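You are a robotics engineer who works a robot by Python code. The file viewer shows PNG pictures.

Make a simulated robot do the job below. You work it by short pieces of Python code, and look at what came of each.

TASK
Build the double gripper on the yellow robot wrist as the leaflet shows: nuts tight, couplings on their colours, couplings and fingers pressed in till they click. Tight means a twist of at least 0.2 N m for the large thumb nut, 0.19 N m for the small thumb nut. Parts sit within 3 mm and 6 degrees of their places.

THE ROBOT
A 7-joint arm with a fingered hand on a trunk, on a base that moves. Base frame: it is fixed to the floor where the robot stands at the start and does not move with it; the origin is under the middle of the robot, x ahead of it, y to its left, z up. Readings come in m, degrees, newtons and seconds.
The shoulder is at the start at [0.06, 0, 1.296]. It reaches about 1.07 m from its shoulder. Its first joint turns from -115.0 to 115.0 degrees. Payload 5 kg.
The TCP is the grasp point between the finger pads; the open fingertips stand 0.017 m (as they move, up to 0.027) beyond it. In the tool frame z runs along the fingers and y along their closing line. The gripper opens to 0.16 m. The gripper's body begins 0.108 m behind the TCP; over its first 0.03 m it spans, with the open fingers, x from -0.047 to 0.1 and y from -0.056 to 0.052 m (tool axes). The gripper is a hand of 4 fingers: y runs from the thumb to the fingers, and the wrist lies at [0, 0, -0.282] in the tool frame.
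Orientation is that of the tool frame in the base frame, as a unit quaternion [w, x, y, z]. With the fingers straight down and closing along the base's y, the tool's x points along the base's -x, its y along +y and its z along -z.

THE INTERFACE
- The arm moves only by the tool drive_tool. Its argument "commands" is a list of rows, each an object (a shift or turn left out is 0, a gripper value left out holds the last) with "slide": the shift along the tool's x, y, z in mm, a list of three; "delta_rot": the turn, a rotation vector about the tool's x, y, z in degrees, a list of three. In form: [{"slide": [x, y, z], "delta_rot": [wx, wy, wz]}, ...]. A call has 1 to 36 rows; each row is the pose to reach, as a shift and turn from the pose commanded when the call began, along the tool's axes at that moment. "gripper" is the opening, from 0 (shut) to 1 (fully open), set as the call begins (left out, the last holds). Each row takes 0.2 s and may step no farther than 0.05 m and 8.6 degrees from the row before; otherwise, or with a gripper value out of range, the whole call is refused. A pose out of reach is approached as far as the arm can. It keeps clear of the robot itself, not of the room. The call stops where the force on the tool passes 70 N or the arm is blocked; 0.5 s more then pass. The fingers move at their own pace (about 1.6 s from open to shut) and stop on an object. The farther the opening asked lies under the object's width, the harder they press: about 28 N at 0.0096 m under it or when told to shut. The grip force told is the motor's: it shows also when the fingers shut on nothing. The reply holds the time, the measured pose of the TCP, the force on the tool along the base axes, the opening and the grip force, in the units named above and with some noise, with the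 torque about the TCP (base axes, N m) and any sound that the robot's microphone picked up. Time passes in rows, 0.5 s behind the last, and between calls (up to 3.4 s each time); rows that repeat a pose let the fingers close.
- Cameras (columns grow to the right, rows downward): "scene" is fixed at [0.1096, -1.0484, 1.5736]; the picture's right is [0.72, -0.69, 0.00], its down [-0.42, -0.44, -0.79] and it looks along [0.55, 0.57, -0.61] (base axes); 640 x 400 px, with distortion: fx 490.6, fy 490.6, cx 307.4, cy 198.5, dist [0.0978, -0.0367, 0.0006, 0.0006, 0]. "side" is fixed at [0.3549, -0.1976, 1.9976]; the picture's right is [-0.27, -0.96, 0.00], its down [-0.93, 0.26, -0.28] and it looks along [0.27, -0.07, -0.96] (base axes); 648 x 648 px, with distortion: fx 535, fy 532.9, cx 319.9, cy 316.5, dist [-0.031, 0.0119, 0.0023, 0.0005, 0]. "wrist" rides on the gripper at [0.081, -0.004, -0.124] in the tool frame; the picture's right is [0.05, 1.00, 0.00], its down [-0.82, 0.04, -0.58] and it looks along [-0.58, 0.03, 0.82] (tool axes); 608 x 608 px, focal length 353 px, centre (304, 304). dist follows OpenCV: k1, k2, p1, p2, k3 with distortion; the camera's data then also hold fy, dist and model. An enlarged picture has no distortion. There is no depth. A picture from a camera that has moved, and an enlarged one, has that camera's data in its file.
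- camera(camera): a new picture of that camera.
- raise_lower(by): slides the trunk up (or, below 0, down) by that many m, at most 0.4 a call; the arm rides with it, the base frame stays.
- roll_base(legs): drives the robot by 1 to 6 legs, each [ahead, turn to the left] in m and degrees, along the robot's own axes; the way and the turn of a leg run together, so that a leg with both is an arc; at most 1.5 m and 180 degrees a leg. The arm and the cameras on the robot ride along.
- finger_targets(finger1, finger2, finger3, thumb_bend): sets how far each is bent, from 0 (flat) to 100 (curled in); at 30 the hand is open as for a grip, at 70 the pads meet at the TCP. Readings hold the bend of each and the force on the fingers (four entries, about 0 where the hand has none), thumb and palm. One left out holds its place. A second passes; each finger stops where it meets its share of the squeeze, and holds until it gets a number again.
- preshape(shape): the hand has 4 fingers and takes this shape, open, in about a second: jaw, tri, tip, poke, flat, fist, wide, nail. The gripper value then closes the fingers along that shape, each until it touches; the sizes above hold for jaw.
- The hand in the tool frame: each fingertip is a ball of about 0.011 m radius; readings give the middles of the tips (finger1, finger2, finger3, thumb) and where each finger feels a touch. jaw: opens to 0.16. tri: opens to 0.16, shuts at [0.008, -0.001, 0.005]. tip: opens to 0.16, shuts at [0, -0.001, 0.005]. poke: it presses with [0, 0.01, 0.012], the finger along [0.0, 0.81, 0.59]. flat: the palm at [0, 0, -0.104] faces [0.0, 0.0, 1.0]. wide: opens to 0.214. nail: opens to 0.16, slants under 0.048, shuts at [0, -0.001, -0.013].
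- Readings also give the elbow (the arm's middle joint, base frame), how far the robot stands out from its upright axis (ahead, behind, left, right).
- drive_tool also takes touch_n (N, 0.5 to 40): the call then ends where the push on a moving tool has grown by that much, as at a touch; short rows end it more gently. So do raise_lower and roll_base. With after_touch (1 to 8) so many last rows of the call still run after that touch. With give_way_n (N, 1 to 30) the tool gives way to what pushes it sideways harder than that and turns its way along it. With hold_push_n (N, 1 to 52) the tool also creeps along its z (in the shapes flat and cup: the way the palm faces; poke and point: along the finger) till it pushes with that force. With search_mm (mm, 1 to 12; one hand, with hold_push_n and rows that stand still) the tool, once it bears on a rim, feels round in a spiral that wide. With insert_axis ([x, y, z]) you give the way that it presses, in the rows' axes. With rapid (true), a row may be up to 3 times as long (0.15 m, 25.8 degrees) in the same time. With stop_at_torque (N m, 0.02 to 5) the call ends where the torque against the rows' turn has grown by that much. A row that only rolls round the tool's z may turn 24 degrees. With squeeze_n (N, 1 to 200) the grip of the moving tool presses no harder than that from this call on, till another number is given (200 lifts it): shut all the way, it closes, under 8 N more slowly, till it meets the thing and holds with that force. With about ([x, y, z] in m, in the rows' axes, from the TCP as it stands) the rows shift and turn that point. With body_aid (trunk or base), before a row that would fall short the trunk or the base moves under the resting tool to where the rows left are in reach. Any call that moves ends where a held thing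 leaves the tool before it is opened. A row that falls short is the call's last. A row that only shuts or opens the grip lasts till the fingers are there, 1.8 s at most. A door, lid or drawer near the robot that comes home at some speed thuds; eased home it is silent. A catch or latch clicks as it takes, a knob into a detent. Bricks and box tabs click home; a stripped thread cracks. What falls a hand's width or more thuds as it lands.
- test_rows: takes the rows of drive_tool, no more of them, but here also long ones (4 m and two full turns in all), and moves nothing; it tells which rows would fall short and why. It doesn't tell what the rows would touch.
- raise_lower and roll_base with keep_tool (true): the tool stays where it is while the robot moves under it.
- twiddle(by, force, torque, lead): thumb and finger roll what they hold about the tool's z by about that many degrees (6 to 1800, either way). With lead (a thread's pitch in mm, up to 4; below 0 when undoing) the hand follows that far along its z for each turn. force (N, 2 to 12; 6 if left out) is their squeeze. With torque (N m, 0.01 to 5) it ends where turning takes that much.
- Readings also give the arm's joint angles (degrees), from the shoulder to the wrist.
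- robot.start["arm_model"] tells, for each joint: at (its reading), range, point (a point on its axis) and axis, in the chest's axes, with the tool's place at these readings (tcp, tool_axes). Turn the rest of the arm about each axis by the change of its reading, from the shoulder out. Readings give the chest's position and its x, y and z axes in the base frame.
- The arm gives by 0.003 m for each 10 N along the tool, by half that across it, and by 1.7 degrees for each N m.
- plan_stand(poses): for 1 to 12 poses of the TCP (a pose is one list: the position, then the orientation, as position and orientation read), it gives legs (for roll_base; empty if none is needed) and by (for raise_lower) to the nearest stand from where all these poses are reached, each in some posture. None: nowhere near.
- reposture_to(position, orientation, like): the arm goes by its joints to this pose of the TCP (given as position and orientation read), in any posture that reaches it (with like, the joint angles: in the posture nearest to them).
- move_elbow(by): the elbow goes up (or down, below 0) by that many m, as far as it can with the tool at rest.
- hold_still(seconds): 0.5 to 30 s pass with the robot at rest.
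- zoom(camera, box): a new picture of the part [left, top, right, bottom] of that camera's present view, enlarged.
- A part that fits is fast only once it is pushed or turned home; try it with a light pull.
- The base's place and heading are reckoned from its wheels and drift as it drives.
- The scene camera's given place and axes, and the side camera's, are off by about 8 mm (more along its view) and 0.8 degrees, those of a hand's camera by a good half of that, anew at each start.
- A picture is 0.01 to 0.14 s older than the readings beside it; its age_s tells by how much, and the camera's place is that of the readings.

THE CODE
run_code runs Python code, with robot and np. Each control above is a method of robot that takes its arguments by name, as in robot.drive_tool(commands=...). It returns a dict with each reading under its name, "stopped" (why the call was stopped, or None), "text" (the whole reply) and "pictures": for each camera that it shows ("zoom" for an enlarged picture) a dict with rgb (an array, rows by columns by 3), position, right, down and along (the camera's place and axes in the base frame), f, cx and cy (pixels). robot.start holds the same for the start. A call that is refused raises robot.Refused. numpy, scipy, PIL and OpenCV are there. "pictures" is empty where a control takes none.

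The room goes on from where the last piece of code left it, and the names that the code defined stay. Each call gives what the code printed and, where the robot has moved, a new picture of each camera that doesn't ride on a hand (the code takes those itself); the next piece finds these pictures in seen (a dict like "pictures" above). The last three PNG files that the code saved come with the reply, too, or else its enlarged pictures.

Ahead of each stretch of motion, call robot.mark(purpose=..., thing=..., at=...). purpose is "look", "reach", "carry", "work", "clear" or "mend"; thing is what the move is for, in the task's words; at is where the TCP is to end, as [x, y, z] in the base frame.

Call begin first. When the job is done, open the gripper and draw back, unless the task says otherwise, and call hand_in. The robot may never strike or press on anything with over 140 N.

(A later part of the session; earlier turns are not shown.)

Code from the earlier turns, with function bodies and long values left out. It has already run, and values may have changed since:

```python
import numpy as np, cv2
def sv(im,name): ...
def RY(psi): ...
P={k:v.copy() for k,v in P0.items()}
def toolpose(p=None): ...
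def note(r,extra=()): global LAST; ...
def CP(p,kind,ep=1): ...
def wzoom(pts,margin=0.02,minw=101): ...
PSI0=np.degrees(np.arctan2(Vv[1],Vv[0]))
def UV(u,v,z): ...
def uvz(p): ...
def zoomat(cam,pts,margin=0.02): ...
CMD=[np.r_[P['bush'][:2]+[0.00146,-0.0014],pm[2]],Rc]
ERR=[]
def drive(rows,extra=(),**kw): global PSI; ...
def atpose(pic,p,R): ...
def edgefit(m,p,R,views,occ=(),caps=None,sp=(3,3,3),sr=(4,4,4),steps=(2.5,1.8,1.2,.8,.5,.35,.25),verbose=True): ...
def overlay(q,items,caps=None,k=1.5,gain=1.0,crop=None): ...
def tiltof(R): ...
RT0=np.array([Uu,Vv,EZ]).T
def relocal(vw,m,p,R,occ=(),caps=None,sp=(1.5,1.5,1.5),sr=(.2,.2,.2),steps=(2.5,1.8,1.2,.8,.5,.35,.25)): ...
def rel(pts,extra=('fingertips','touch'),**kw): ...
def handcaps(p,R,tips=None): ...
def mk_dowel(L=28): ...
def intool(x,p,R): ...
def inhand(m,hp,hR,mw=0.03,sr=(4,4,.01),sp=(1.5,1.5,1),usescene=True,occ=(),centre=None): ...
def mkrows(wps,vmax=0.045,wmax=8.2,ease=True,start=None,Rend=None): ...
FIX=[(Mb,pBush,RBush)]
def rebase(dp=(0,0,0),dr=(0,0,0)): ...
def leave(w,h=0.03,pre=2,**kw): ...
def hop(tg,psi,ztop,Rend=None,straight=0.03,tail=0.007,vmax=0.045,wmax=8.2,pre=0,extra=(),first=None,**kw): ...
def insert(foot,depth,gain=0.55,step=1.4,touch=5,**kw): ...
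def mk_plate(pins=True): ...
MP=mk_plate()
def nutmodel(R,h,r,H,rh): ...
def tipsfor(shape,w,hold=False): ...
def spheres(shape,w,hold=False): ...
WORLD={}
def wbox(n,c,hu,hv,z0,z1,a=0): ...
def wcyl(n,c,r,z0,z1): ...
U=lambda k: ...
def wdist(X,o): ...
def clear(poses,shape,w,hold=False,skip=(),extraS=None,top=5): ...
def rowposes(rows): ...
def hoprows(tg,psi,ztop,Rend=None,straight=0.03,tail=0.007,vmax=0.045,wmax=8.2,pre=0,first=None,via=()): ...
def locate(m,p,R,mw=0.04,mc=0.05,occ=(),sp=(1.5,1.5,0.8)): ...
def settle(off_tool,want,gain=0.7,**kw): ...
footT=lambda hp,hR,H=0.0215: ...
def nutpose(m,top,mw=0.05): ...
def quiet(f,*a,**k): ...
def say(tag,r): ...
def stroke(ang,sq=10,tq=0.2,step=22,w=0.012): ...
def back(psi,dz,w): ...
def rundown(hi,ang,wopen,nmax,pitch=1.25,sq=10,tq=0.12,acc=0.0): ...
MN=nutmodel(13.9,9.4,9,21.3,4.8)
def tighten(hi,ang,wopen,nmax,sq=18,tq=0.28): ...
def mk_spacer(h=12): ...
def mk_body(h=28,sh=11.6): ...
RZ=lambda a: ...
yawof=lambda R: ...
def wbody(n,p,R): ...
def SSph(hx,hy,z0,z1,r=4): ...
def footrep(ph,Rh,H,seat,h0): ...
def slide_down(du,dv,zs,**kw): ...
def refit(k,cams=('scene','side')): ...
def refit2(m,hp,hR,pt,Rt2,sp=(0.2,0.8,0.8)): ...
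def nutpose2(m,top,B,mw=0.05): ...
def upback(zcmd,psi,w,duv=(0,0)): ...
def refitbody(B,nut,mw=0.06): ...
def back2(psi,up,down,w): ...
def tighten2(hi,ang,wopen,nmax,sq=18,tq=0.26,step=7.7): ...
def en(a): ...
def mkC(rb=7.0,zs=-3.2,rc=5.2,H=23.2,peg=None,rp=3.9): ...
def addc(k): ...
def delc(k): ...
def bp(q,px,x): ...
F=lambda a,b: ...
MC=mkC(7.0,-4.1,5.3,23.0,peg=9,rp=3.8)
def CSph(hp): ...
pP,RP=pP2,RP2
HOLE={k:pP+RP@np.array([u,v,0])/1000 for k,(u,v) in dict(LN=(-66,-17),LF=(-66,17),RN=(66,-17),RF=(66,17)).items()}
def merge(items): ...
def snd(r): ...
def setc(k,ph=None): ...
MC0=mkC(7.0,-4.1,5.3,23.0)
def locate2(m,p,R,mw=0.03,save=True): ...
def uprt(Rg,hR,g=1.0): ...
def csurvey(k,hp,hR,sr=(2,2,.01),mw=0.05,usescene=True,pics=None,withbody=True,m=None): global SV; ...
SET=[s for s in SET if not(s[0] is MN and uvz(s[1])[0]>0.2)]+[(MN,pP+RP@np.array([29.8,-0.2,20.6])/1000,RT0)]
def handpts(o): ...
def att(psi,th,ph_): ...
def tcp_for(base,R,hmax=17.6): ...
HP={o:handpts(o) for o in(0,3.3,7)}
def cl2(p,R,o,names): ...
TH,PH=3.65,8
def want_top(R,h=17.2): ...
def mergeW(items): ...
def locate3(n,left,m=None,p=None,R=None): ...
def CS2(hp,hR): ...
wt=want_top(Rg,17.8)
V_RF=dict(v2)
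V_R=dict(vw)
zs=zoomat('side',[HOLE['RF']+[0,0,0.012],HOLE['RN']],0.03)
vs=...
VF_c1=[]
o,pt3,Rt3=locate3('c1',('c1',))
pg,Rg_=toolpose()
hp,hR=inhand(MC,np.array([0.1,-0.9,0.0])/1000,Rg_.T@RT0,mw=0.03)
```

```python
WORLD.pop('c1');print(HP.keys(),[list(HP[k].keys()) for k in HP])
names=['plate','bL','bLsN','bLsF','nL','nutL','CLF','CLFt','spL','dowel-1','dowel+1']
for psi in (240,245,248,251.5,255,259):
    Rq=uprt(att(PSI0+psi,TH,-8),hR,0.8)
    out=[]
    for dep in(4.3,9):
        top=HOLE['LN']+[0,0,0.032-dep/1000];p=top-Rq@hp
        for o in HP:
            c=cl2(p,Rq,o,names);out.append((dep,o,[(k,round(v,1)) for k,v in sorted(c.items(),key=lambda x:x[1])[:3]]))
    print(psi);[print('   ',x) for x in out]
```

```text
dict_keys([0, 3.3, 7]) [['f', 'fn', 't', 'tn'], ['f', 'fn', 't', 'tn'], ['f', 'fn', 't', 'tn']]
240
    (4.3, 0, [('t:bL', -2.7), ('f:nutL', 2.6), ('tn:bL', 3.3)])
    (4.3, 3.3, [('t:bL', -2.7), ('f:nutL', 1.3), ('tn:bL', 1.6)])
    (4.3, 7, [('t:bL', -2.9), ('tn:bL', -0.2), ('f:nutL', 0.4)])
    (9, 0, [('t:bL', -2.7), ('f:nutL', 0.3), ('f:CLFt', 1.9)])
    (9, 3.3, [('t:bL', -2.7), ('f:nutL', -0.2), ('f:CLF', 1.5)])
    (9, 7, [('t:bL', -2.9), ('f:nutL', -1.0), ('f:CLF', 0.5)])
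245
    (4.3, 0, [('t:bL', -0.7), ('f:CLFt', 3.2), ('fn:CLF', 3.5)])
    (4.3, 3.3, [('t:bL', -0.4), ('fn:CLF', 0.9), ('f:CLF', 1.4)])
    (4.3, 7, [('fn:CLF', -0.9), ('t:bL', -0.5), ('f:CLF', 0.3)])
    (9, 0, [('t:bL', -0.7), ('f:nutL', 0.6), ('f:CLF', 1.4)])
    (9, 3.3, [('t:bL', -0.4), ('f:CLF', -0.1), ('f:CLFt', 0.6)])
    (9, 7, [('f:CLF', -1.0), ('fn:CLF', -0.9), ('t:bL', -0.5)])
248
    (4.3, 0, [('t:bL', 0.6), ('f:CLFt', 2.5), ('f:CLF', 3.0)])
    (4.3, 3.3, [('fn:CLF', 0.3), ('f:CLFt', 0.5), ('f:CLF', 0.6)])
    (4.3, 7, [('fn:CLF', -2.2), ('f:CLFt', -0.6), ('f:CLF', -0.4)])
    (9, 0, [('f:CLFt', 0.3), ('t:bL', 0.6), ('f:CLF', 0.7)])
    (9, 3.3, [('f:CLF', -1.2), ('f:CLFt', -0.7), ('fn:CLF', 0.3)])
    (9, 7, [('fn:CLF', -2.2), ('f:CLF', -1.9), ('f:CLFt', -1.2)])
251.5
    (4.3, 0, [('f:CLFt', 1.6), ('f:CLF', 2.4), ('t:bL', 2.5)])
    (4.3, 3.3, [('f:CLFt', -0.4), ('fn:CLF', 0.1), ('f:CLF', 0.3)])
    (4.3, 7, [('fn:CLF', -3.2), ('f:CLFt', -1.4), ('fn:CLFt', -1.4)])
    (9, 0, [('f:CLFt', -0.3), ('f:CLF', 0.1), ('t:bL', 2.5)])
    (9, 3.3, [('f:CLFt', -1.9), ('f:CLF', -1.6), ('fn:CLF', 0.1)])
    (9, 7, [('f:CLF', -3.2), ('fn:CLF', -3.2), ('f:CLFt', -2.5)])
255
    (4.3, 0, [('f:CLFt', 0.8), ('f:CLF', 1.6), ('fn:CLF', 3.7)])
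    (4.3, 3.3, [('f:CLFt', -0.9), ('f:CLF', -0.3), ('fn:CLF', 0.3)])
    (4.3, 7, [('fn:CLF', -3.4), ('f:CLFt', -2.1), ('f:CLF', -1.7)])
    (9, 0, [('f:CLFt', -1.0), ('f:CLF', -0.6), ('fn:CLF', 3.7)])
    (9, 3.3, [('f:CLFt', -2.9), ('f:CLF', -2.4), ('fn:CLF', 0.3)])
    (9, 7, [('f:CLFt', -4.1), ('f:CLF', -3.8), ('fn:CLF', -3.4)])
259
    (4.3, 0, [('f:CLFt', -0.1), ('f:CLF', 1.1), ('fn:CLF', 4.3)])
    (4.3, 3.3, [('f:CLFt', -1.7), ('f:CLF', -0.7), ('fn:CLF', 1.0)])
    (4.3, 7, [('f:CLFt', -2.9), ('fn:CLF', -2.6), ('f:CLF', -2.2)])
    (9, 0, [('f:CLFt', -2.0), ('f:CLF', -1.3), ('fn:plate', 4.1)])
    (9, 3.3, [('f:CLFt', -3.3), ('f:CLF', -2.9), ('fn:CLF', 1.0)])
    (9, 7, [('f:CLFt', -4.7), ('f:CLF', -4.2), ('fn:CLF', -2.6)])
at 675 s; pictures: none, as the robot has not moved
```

```python
print([ (np.round(uvz(e[0])*1000),uvz(e[1]).round(1),e[3]) for e in ERR if abs(uvz(e[0])[0]-0.134)<0.01][-10:])
psi=PSI0+250;Rq=uprt(att(psi,TH,-8),hR,0.8)
top=HOLE['LN']+[0,0,0.032+0.0075]+UV(2,1,1)/1000;tgp=top-Rq@hp
rows=hoprows(tgp,psi,1.03,Rend=Rq)
print(len(rows),clear(rowposes(rows),'tip',0.012,True,extraS=CS2(hp,hR),top=7));print(clear(rowposes(rows)[:-18],'tip',0.012,True,extraS=CS2(hp,hR),top=7));print(robot.test_rows(commands=rows)['text'])
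```

```text
[(array([131., 675., 943.]), array([-1.2,  0.7, -1. ]), False), (array([135., 676., 936.]), array([-0.1,  0.4,  0. ]), True), (array([133., 676., 929.]), array([-1.8,  1.8,  1.5]), False), (array([132., 676., 929.]), array([-1.9,  1.2, -1.9]), False), (array([133., 676., 930.]), array([-1.7,  1.4, -3.2]), False), (array([134., 675., 978.]), array([-1.1, -0. , -0.3]), False)]
18 [('CLFt', (5.2, 'f20', 54)), ('nutL', (6.2, 'f20', 54)), ('bL', (6.7, 'th0', 54)), ('CLF', (6.7, 'f20', 54)), ('plate', (8.3, 'held', 54)), ('bLsN', (9.5, 'th1', 54)), ('spL', (16.2, 'th0', 54))]
[('nL', (22.8, 'held', 34)), ('board', (26.5, 'held', 0)), ('bLsN', (26.9, 'held', 34)), ('bL', (32.5, 'held', 35)), ('endstud-1', (33.9, 'held', 32)), ('f3', (34.8, 'f10', 0)), ('table', (39.7, 'held', 0))]
every row is in reach
fingertips at the last pose, as now bent (base frame): [[0.702, -0.275, 0.955], [0.618, -0.258, 0.944], [0.679, -0.331, 0.952], [0.59, -0.241, 0.945]]
at 675 s; pictures: scene, side
```

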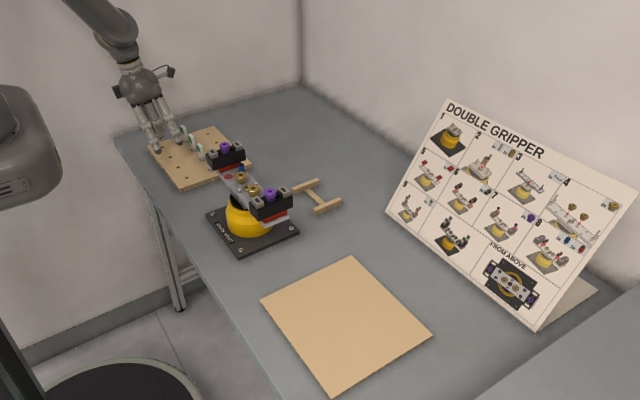

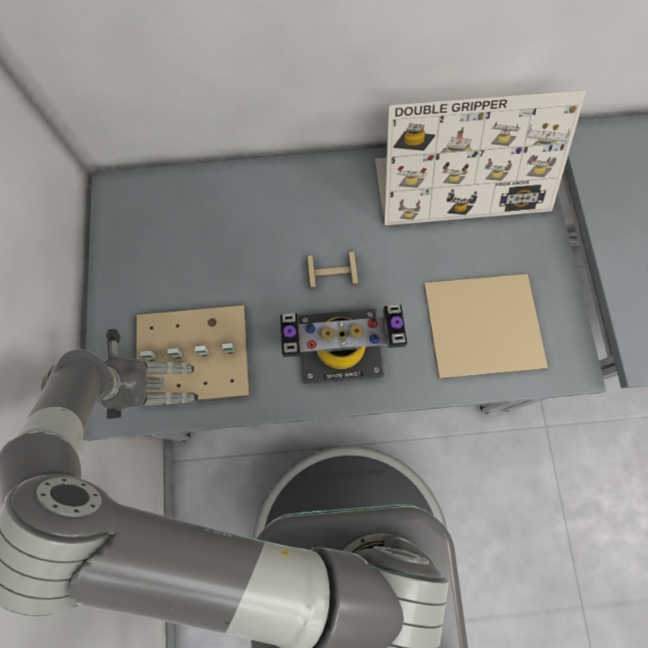

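```python
top=HOLE['LN']+[0,0,0.032+0.0075]+UV(2.3,-0.3,1)/1000;tgp=top-Rq@hp
rows=hoprows(tgp,psi,1.035,Rend=Rq)
r=drive(rows,('fingertips','touch'))
pt,Rt,ph,Rh,ft=csurvey('LN',hp,hR,withbody=False)
```

```text
t 679.3 stop None pos [0.6036, -0.2508, 0.9489] F [-0.4, -0.1, -0.4] T [-0.01, -0.03, 0.03] w 0.0107 gf 15.4 ff [0.0, 14.2, 0.0, 0.0, 14.4, 0.1]
   | fingertips: [[0.03, 0.0952, 0.0052], [0.0006, 0.0145, 0.0062], [-0.0299, 0.1054, -0.0003], [0.0, -0.0179, 0.0029]]
   | touch: [-, [0.001, 0.0053, 0.0055], -, [0.0002, -0.0082, 0.0039]]
   | joints allow a turn about the tool's z of: [230.0, -250.0]
   rows 19 uvz [136.32 638.78 949.23] meas-cmd uvz [-0.11 -1.44 -0.27] rot [-0.42 -0.43 -0.67] psi-PSI0 248.89 j [-2.1, 34.1, 4.3, 129.6, 10.0, 12.5, 9.7]
   fit d [-0.17  0.46  0.75] [-0.02 -0.01 -0.05] sd [0.08 0.09 0.23] [0.1  0.09 0.08] n [159] inl 0.58
   tool - cmd [-0.3  -0.91 -0.65] - reading [ 0.67 -0.14 -0.05]
   fit d [0.04 0.59 0.66] [-0.53  0.28 -0.  ] sd [0.05 0.06 0.08] [0.23 0.23 0.01] n [98, 125] inl 0.53
   in tool [ 0.96 -0.38 -1.75] tilt [-0.72  0.69] | peg tip - hole [ 1.84 -1.36  8.51] top - hole [ 1.44 -0.97 40.5 ]
at 679 s; pictures: scene, side, 0.png, 1.png
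```

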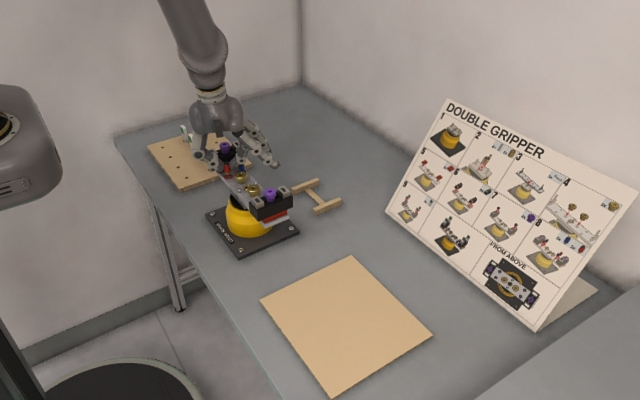

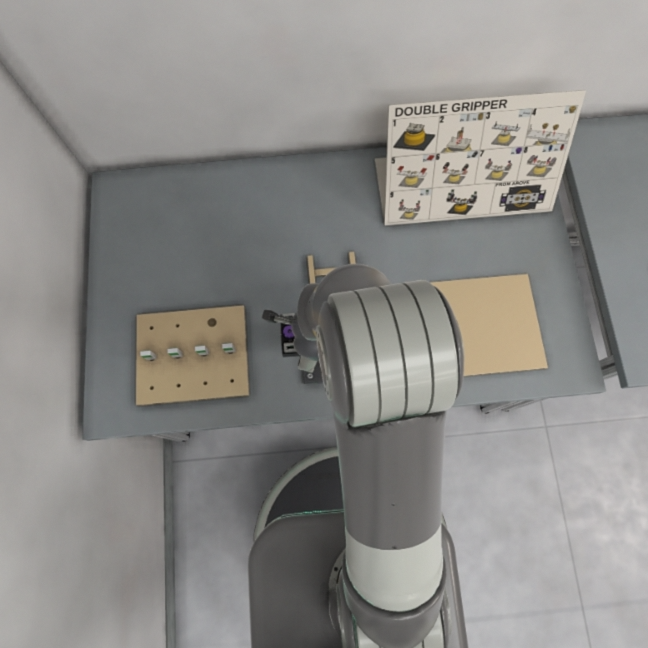

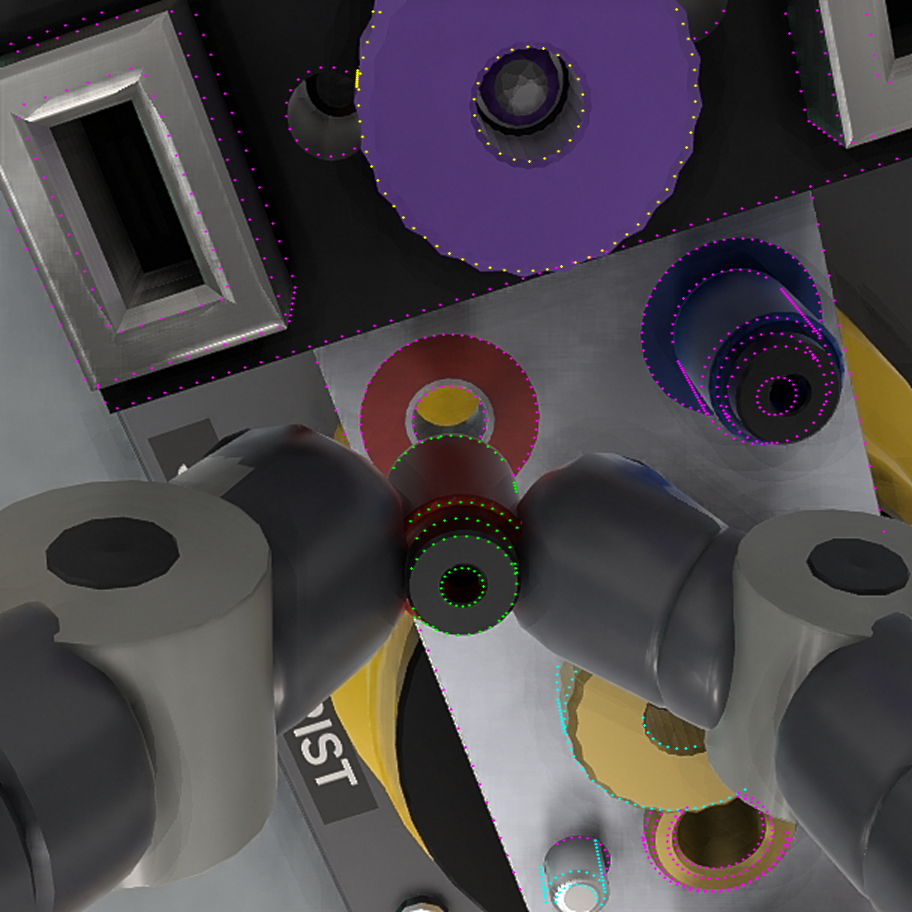

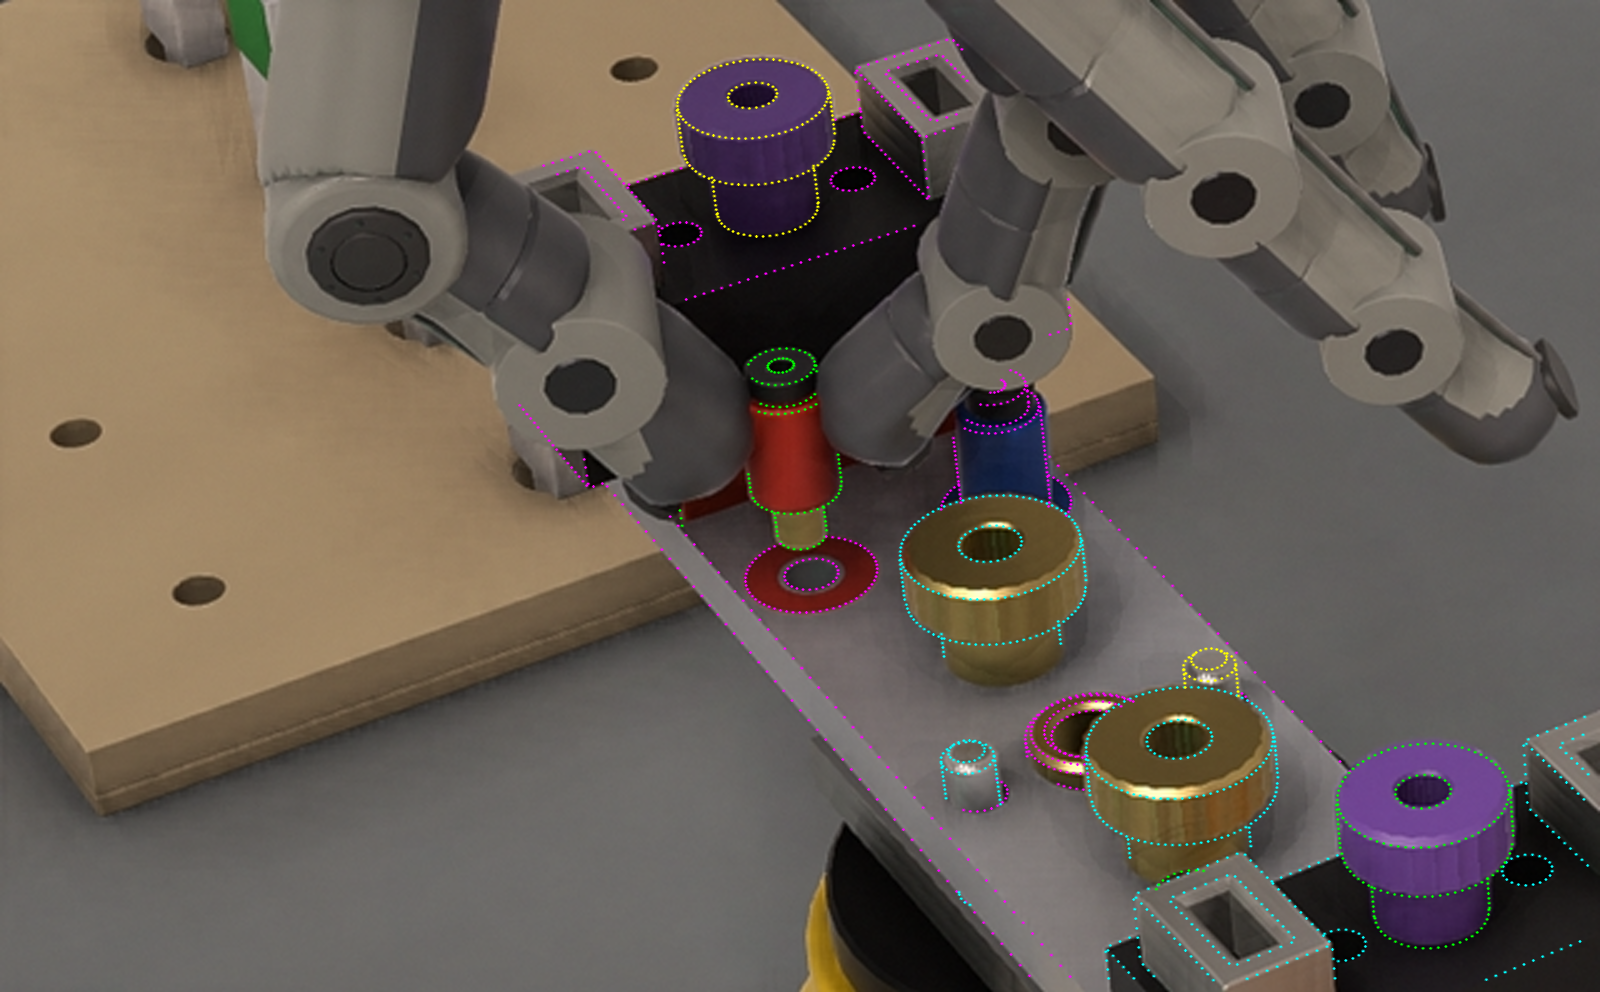

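```python
q=robot.camera(camera='wrist')['pictures']['wrist'];sv(q['rgb'],'0.png')
z=wzoom([HOLE['RF']+[0,0,0.012],HOLE['RN']+[0,0,0.012]],0.03);v3=atpose(z,pt,Rt)
sv(overlay(v3,[(MP,pP,RP)]+SET+FIX,handcaps(pt,Rt)),'1.png')
```

```text
at 679 s; pictures: 0.png, 1.png
```

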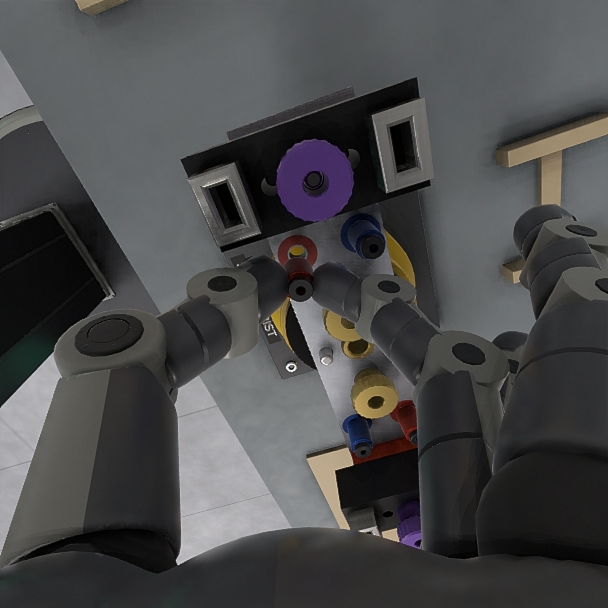

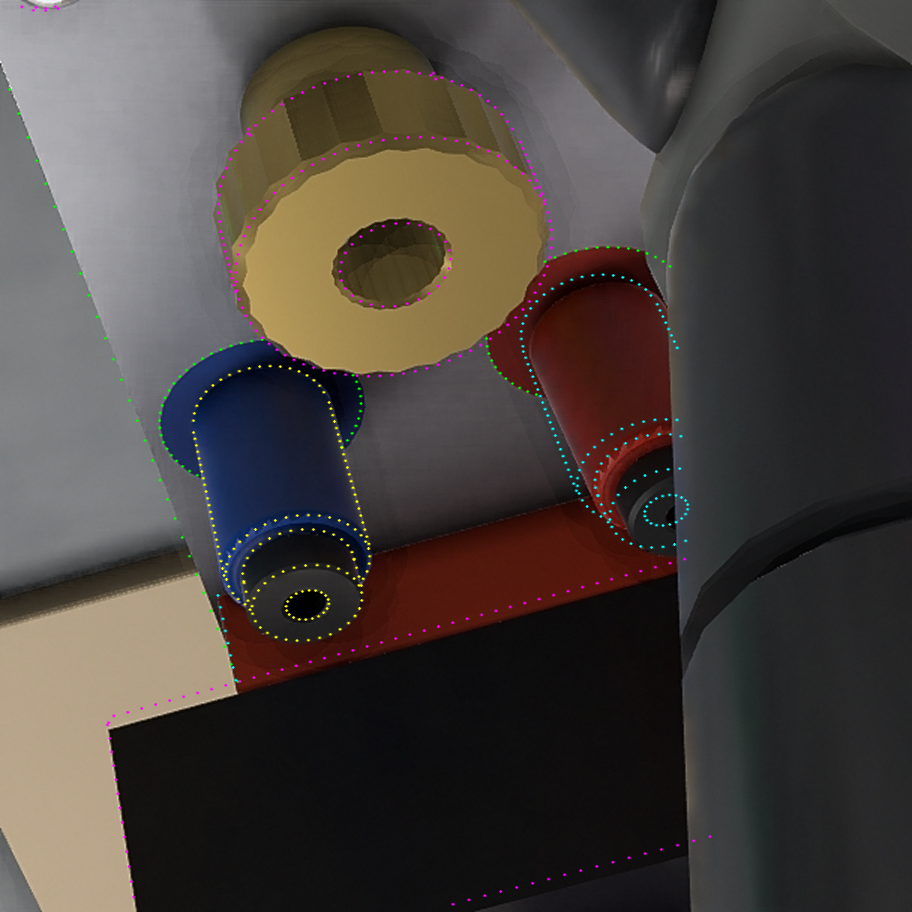

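```python
def walk(o,path,d=0):
    if d>3:return
    if isinstance(o,dict):
        if 'rgb' in o and 'position' in o:
            yield path,o;return
        for k,v in list(o.items()): yield from walk(v,path+'['+repr(k)+']',d+1)
    elif isinstance(o,(list,tuple)) and len(o)<50:
        for i,v in enumerate(o): yield from walk(v,path+'[%d]'%i,d+1)
for k,v in list(globals().items()):
    if k.startswith('_'):continue
    for p_,o in walk(v,k):
        print(p_,(uvz(np.array(o['position']))*1000).round(),round(o['f']))
ph_,Rh_=edgefit(MC0,HOLE['RF']+[0,0,0.023],RT0,[vs,V_RF,v3],[(MN,*FIX[0][1:])][:0],None,sp=(1,1,2),sr=(4,4,.01));print((uvz(ph_-HOLE['RF'])*1000).round(2),tiltof(Rh_),'base',(uvz(ph_-Rh_[:,2]*.023-HOLE['RF'])*1000).round(2))
```

```text
seen['scene'] [1010.  301. 1574.] 491
seen['side'] [ 129.  385. 1998.] 535
S['left'] [ 129.  385. 1998.] 2752
S['mid'] [ 129.  385. 1998.] 2378
S['right'] [ 129.  385. 1998.] 2602
C['left'] [1010.  301. 1574.] 2440
C['mid'] [1010.  301. 1574.] 1626
C['right'] [1010.  301. 1574.] 1323
w [-176.  697.  951.] 353
pw [ 387.  260. 1250.] 353
W0[0] [ 387.  260. 1250.] 1193
W0[1] [ 387.  260. 1250.] 1481
BS [ 129.  385. 1998.] 3200
BC [1010.  301. 1574.] 2950
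BW [ 387.  260. 1250.] 2100
pw1 [ 628.  335. 1251.] 353
bs [ 134.  379. 2001.] 3200
bc [1019.  295. 1572.] 2950
q [  71.  652. 1082.] 353
z1 [ 117.  653. 1033.] 2126
pw2 [-173.  735. 1068.] 353
z [  71.  652. 1082.] 1614
zw [-173.  735. 1068.] 926
zc [1010.  301. 1574.] 2952
zc2 [1010.  301. 1574.] 2960
z2 [ 186.  621. 1111.] 2126
acc[0] [1010.  301. 1574.] 2960
acc[1] [1010.  301. 1574.] 2960
acc[2] [1010.  301. 1574.] 2960
zprev [-170.  724.  958.] 1579
zz [-171.  722.  960.] 1602
vw [ 185.  621. 1113.] 1256
vc [1019.  295. 1572.] 2952
vw2 [ 115.  660. 1064.] 1173
SV['vw'] [  71.  654. 1084.] 1053
SV['vc'] [1019.  295. 1572.] 2909
SV['pics'][0] [  71.  652. 1082.] 1053
SV['pics'][1] [1010.  301. 1574.] 2909
z3 [ 129.  385. 1998.] 3121
v3 [  71.  654. 1084.] 1614
zs [ 129.  385. 1998.] 3193
vs [ 134.  379. 2001.] 3193
V[0] [1019.  295. 1572.] 2959
V[1] [ 134.  379. 2001.] 3178
vc2 [1018.  295. 1573.] 2913
v2 [ 185.  621. 1113.] 2126
V_RF [ 185.  621. 1113.] 2126
V_R [ 185.  621. 1113.] 1256
VF_c1[0] [-238.  660.  983.] 1213
VF_c1[1] [-238.  660.  983.] 1350
   fit d [0.03 1.24 1.29] [-2.38  0.36  0.  ] sd [0.05 0.04 0.07] [0.17 0.2  0.01] n [177, 168, 169] inl 0.41
[ 0.03  1.24 24.29] [0.36 2.38] base [-0.11  0.29  1.31]
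at 679 s; pictures: none, as the robot has not moved
```

```python
hp,hR=Rt.T@(ph-pt),Rt.T@Rh
du,dv=-0.75*ft[0],-0.75*ft[1]
r=rel([(du*.6,dv*.6,-2),(du,dv,-4.5),(du,dv,-6.3)],touch_n=3)
pt,Rt,ph,Rh,ft=csurvey('LN',hp,hR,withbody=False)
```

```text
t 680.3 stop None pos [0.6048, -0.2501, 0.9423] F [-0.3, 0.3, -0.1] T [0.0, 0.02, 0.01] w 0.0107 gf 15.8 ff [0.0, 14.2, 0.0, 0.0, 14.4, 0.0]
   | fingertips: [[0.03, 0.0952, 0.0052], [0.0006, 0.0145, 0.0062], [-0.0299, 0.1054, -0.0003], [0.0, -0.0179, 0.0029]]
   | touch: [-, [0.0012, 0.0064, 0.0055], -, [-0.0005, -0.0082, 0.0042]]
   | joints allow a turn about the tool's z of: [230.0, -250.0]
   rows 3 uvz [134.48 640.61 943.43] meas-cmd uvz [-0.57 -0.62  0.23] rot [-0.34 -0.37 -0.54] psi-PSI0 249.02 j [-2.3, 35.0, 4.3, 129.2, 10.2, 11.9, 10.0]
   cmd moved [-1.38  1.02 -6.3 ] reading uvz [134.6 640.5 942.3]
   fit d [ 0.6   0.54 -0.24] [-0.01 -0.03  0.07] sd [0.09 0.07 0.23] [0.1  0.09 0.07] n [139] inl 0.64
   tool - cmd [-0.85 -0.84  0.23] - reading [-0.35 -0.09  1.13]
   fit d [0.08 0.17 0.33] [ 0.07  0.73 -0.  ] sd [0.05 0.05 0.08] [0.23 0.22 0.01] n [101, 126] inl 0.59
   in tool [ 1.18 -0.3  -2.05] tilt [-0.34  1.3 ] | peg tip - hole [-0.45 -0.48  3.42] top - hole [-0.64  0.25 35.41]
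at 680 s; pictures: scene, side, 0.png, 1.png
```

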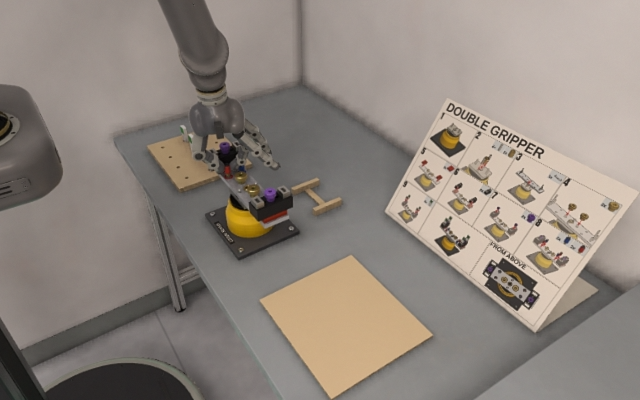

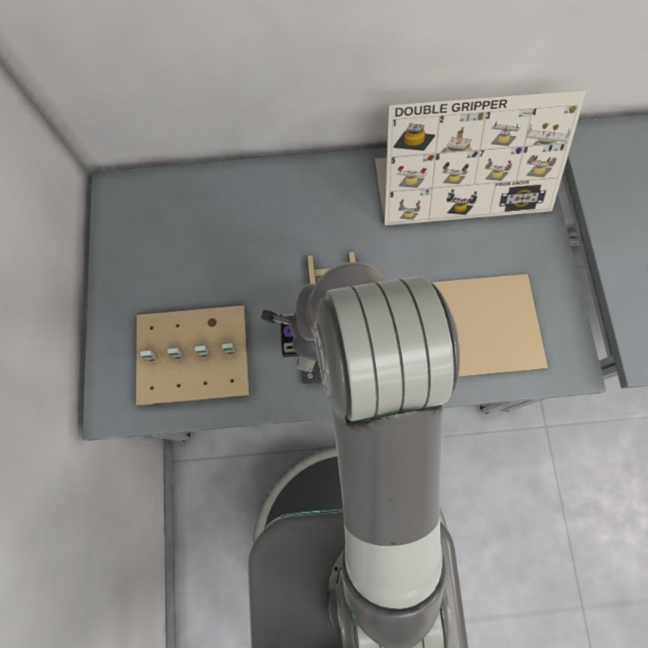

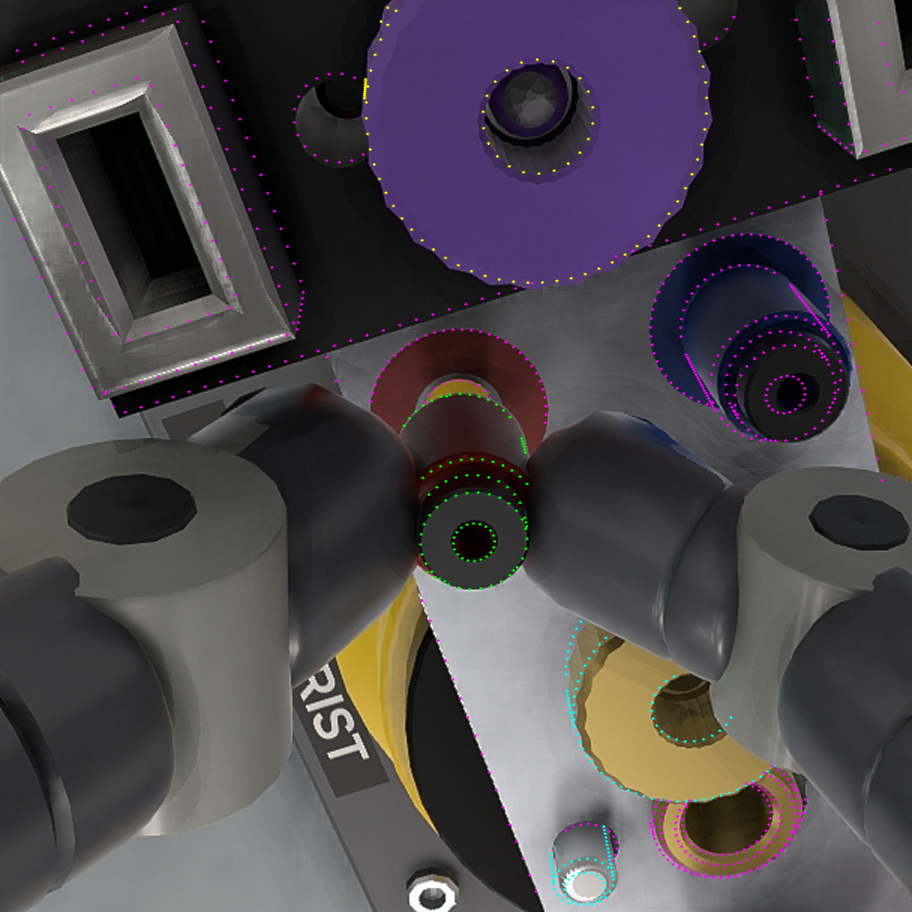

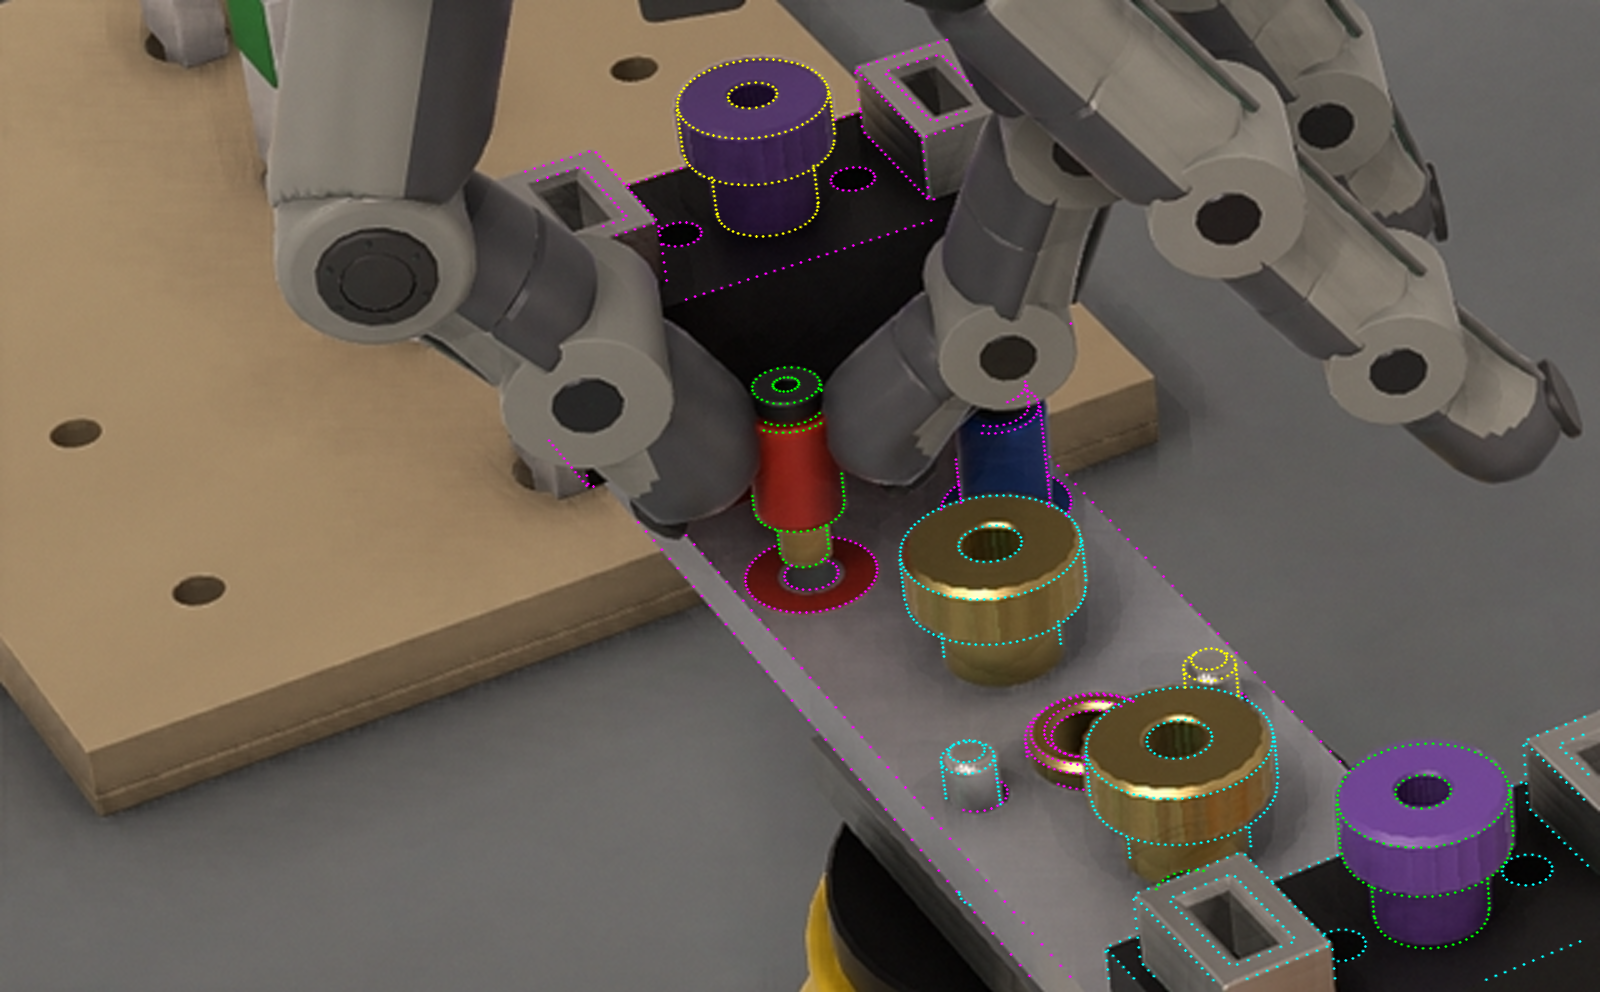

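```python
hp,hR=Rt.T@(ph-pt),Rt.T@Rh
r=insert(ft,7.0,gain=0.7,touch=7);print(snd(r))
pt,Rt,ph,Rh,ft=csurvey('LN',hp,hR,withbody=False,m=MC0)
c=cl2(pt,Rt,0,names);print([(k,round(v,1)) for k,v in sorted(c.items(),key=lambda x:x[1])[:4]])
c=cl2(pt,Rt,3.3,names);print([(k,round(v,1)) for k,v in sorted(c.items(),key=lambda x:x[1])[:4]])
```

```text
t 682.4 stop None pos [0.6059, -0.2488, 0.9339] F [0.6, 0.3, 6.6] T [-0.01, 0.05, 0.0] w 0.0107 gf 15.6 ff [0.0, 14.4, 0.1, 0.0, 15.4, 0.0]
   | fingertips: [[0.0291, 0.0941, 0.0051], [0.0006, 0.0145, 0.0062], [-0.0296, 0.1056, 0.0003], [-0.0001, -0.0165, 0.0027]]
   | touch: [-, [0.0011, 0.0067, 0.0056], -, [0.0, -0.0078, 0.0034]]
   | joints allow a turn about the tool's z of: [230.0, -250.0]
   rows 8 uvz [133.37 640.53 936.27] meas-cmd uvz [-1.99 -1.03  3.49] rot [-0.44 -0.47 -0.54] psi-PSI0 249.02 j [-2.1, 36.4, 4.6, 128.8, 10.5, 10.8, 10.1]
   cmd moved [  0.31   0.33 -10.42] reading uvz [133.1 641.3 933.9]
[]
   fit d [ 0.17  0.35 -1.75] [-0.   -0.02  0.13] sd [0.1  0.06 0.24] [0.1  0.1  0.07] n [115] inl 0.71
   tool - cmd [-1.34 -0.31  2.74] - reading [ 0.95 -0.08  1.62]
   fit d [0.25 0.24 0.54] [-0.91 -0.06  0.  ] sd [0.05 0.06 0.09] [0.28 0.28 0.01] n [88, 91] inl 0.58
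   in tool [ 1.5  -0.03 -2.53] tilt [-1.34  1.62] | peg tip - hole [-0.23  0.53 -3.95] top - hole [-0.98  1.43 28.03]
[('f:CLFt', 0.8), ('t:bL', 1.0), ('f:CLF', 1.3), ('fn:CLF', 2.6)]
[('f:CLFt', -0.6), ('fn:CLF', -0.5), ('f:CLF', -0.4), ('t:bL', 1.0)]
at 682 s; pictures: scene, side, 0.png, 1.png
```

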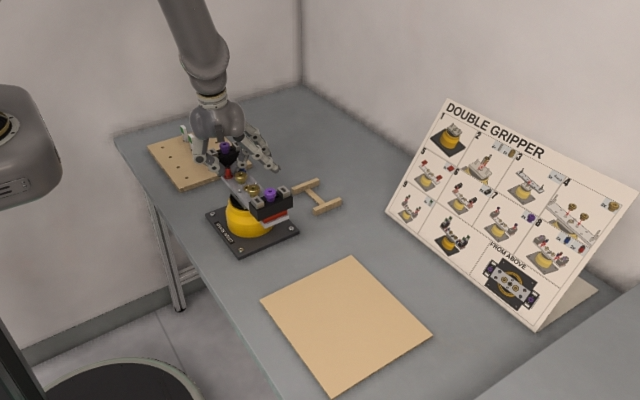

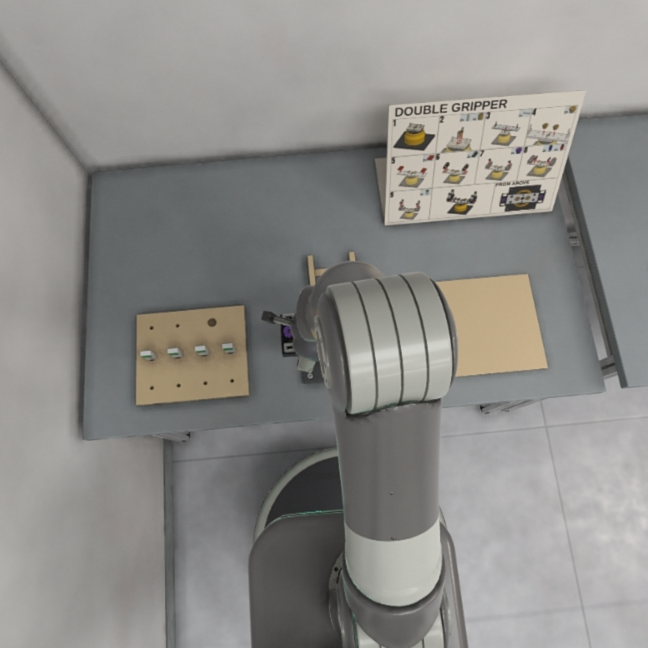

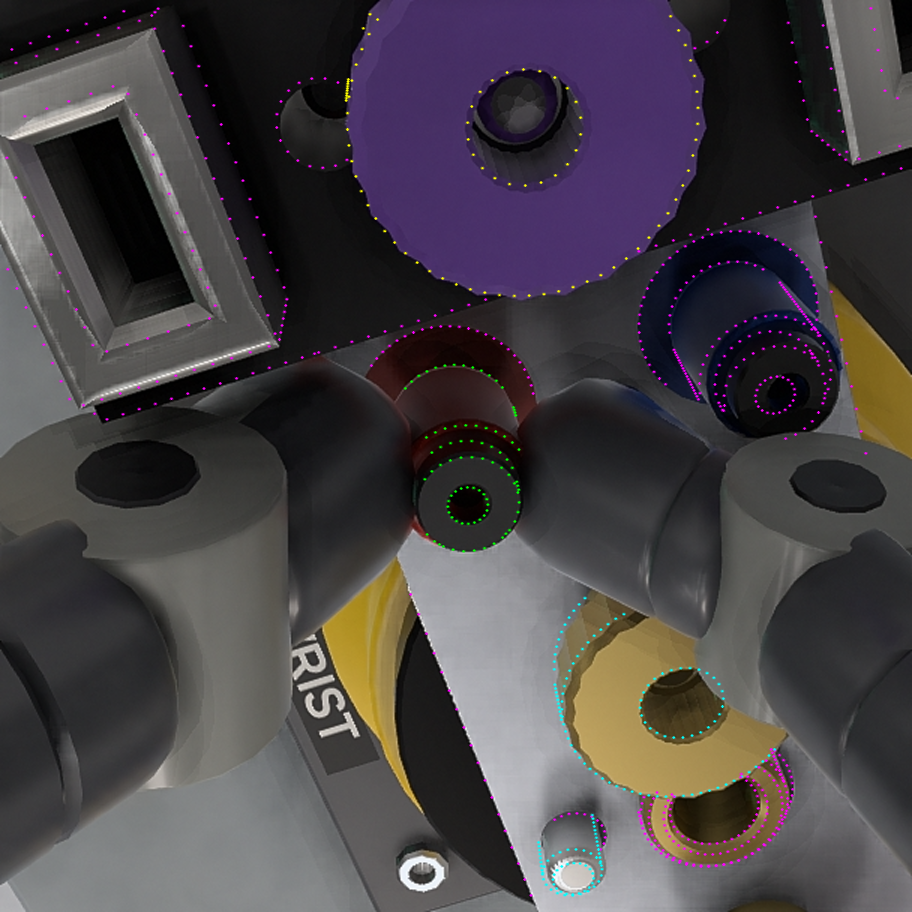

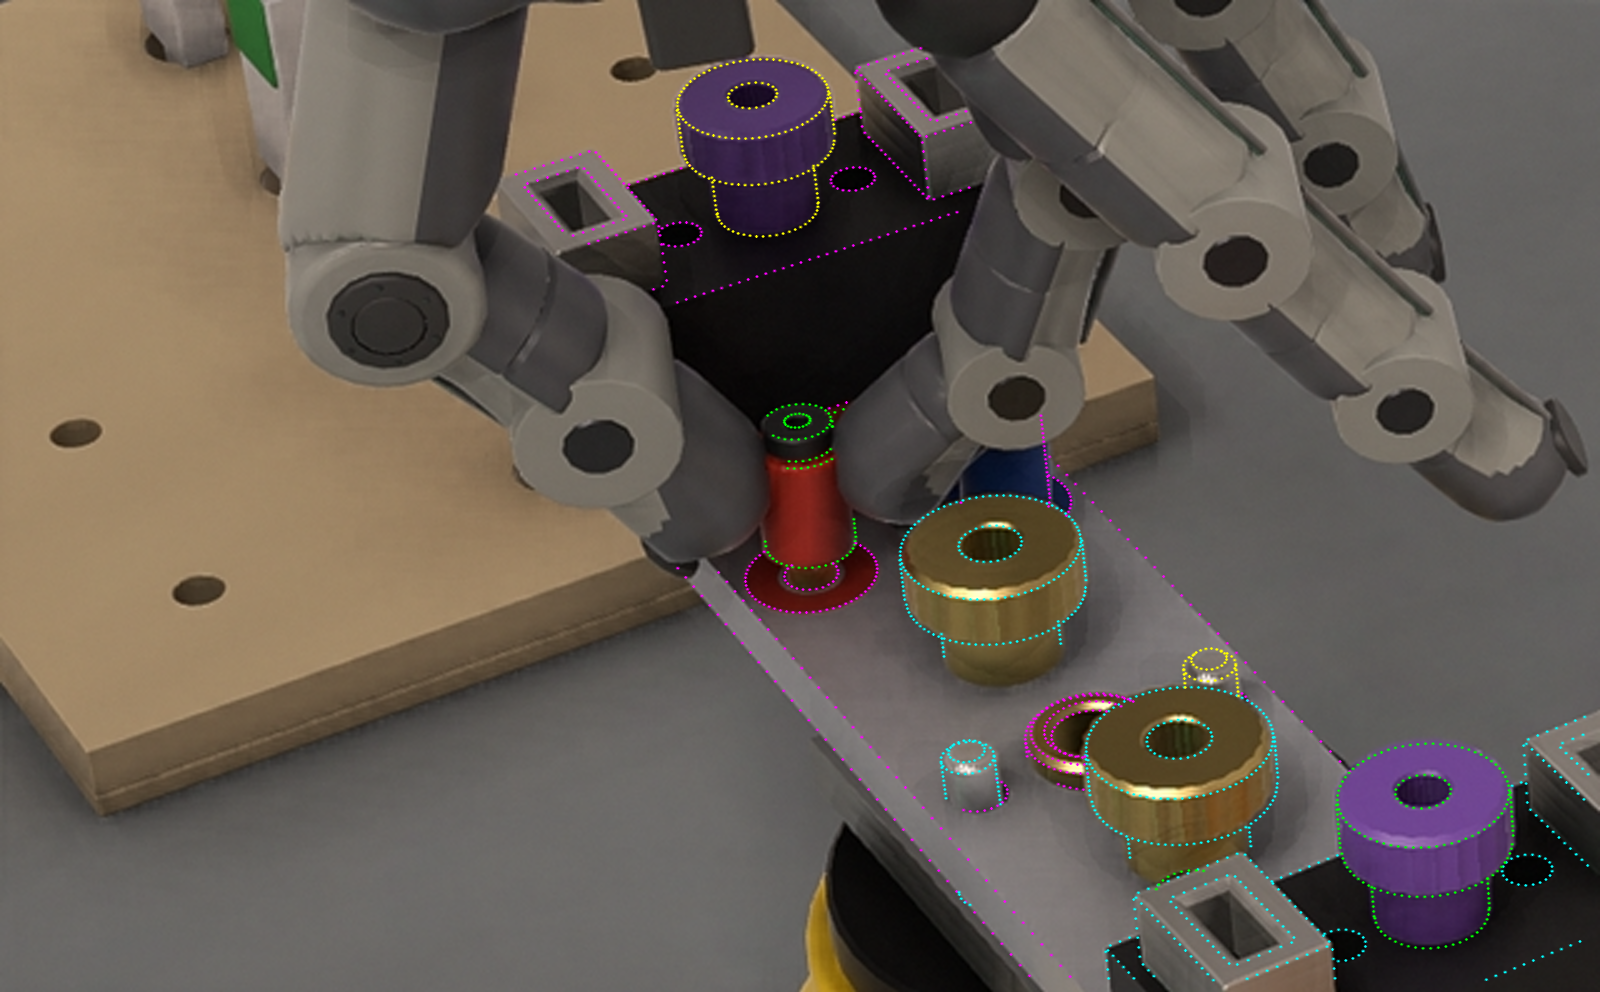

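```python
r=rel([(0.5,-0.5,1.5),(1.0,-1.0,3.2)])
pt,Rt,ph,Rh,ft=csurvey('LN',Rt.T@(ph-pt),Rt.T@Rh,withbody=False,m=MC0)
err=pt-CMD[0]
for o in(0,3.3):
    c=cl2(pt,Rt,o,names);print([(k,round(v,1)) for k,v in sorted(c.items(),key=lambda x:x[1])[:4]])
for ps in(250,255,259,263):
    R2=RY(PSI0+ps);out=[]
    for zt,o in((0.0285+0.0198,3.3),(0.023+0.012,0)):
        p=HOLE['LN']+[0,0,zt]-R2@np.array([-0.0006,-0.0007,0]);c=cl2(p,R2,o,names);out.append([(k,round(v,1)) for k,v in sorted(c.items(),key=lambda x:x[1])[:3]])
    print(ps,out,clear([(p,R2)],'tip',0.0,True,top=3))
```

```text
t 683.3 stop None pos [0.6041, -0.251, 0.9362] F [0.7, 0.3, 0.7] T [0.02, 0.0, 0.0] w 0.0102 gf 15.8 ff [0.0, 13.8, 0.0, 0.0, 13.8, 0.0]
   | fingertips: [[0.0291, 0.0941, 0.0051], [0.0006, 0.0145, 0.0062], [-0.0296, 0.1056, 0.0003], [-0.0001, -0.0165, 0.0027]]
   | touch: [-, [0.0009, 0.008, 0.0061], -, [-0.0008, -0.0077, 0.0044]]
   | joints allow a turn about the tool's z of: [230.0, -250.0]
   rows 2 uvz [134.99 640.08 937.13] meas-cmd uvz [-1.37 -0.48  1.15] rot [-0.36 -0.36 -0.51] psi-PSI0 249.05 j [-1.7, 36.2, 4.7, 129.0, 10.5, 10.8, 9.9]
   cmd moved [ 1.  -1.   3.2] reading uvz [135.6 640.  936.2]
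   fit d [0.43 0.11 0.47] [-0.   -0.03  0.14] sd [0.09 0.06 0.23] [0.1  0.09 0.07] n [133] inl 0.64
   tool - cmd [-0.85 -0.25  0.08] - reading [-0.06  0.35 -0.15]
   fit d [ 0.18 -0.33 -0.59] [ 3.6  -0.25 -0.  ] sd [0.05 0.05 0.09] [0.27 0.26 0.01] n [86, 89] inl 0.62
   in tool [ 1.09  0.13 -1.98] tilt [2.15 0.24] | peg tip - hole [-0.3   0.41 -4.  ] top - hole [ 0.9   0.55 27.98]
[('f:CLFt', 2.3), ('t:bL', 2.6), ('f:CLF', 3.0), ('fn:CLF', 3.6)]
[('f:CLF', 0.7), ('fn:CLF', 0.8), ('f:CLFt', 1.0), ('fn:CLFt', 2.6)]
250 [[('t:bL', 6.2), ('t:bLsN', 6.6), ('tn:bL', 6.7)], [('t:bL', 0.6), ('fn:CLF', 5.0), ('f:CLFt', 5.6)]] [('bL', (5.1, 'th1', 0)), ('CLFt', (6.1, 'f20', 0)), ('bLsN', (6.8, 'th1', 0))]
255 [[('t:bL', 7.8), ('tn:bL', 9.3), ('t:bLsN', 9.3)], [('t:bL', 3.4), ('f:CLFt', 4.9), ('fn:CLF', 5.2)]] [('CLFt', (5.5, 'f20', 0)), ('bL', (6.7, 'th1', 0)), ('CLF', (6.7, 'f20', 0))]
259 [[('t:bL', 9.2), ('tn:bL', 11.4), ('t:bLsN', 11.4)], [('f:CLFt', 4.4), ('t:bL', 5.4), ('fn:CLF', 5.6)]] [('CLFt', (5.1, 'f20', 0)), ('CLF', (6.4, 'f20', 0)), ('bL', (7.9, 'th0', 0))]
263 [[('t:bL', 10.7), ('fn:CLFt', 11.8), ('f:CLFt', 12.3)], [('f:CLFt', 4.2), ('fn:CLF', 5.9), ('f:CLF', 6.2)]] [('CLFt', (4.9, 'f20', 0)), ('CLF', (6.2, 'f20', 0)), ('bL', (9.1, 'th0', 0))]
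at 683 s; pictures: scene, side, 0.png, 1.png
```

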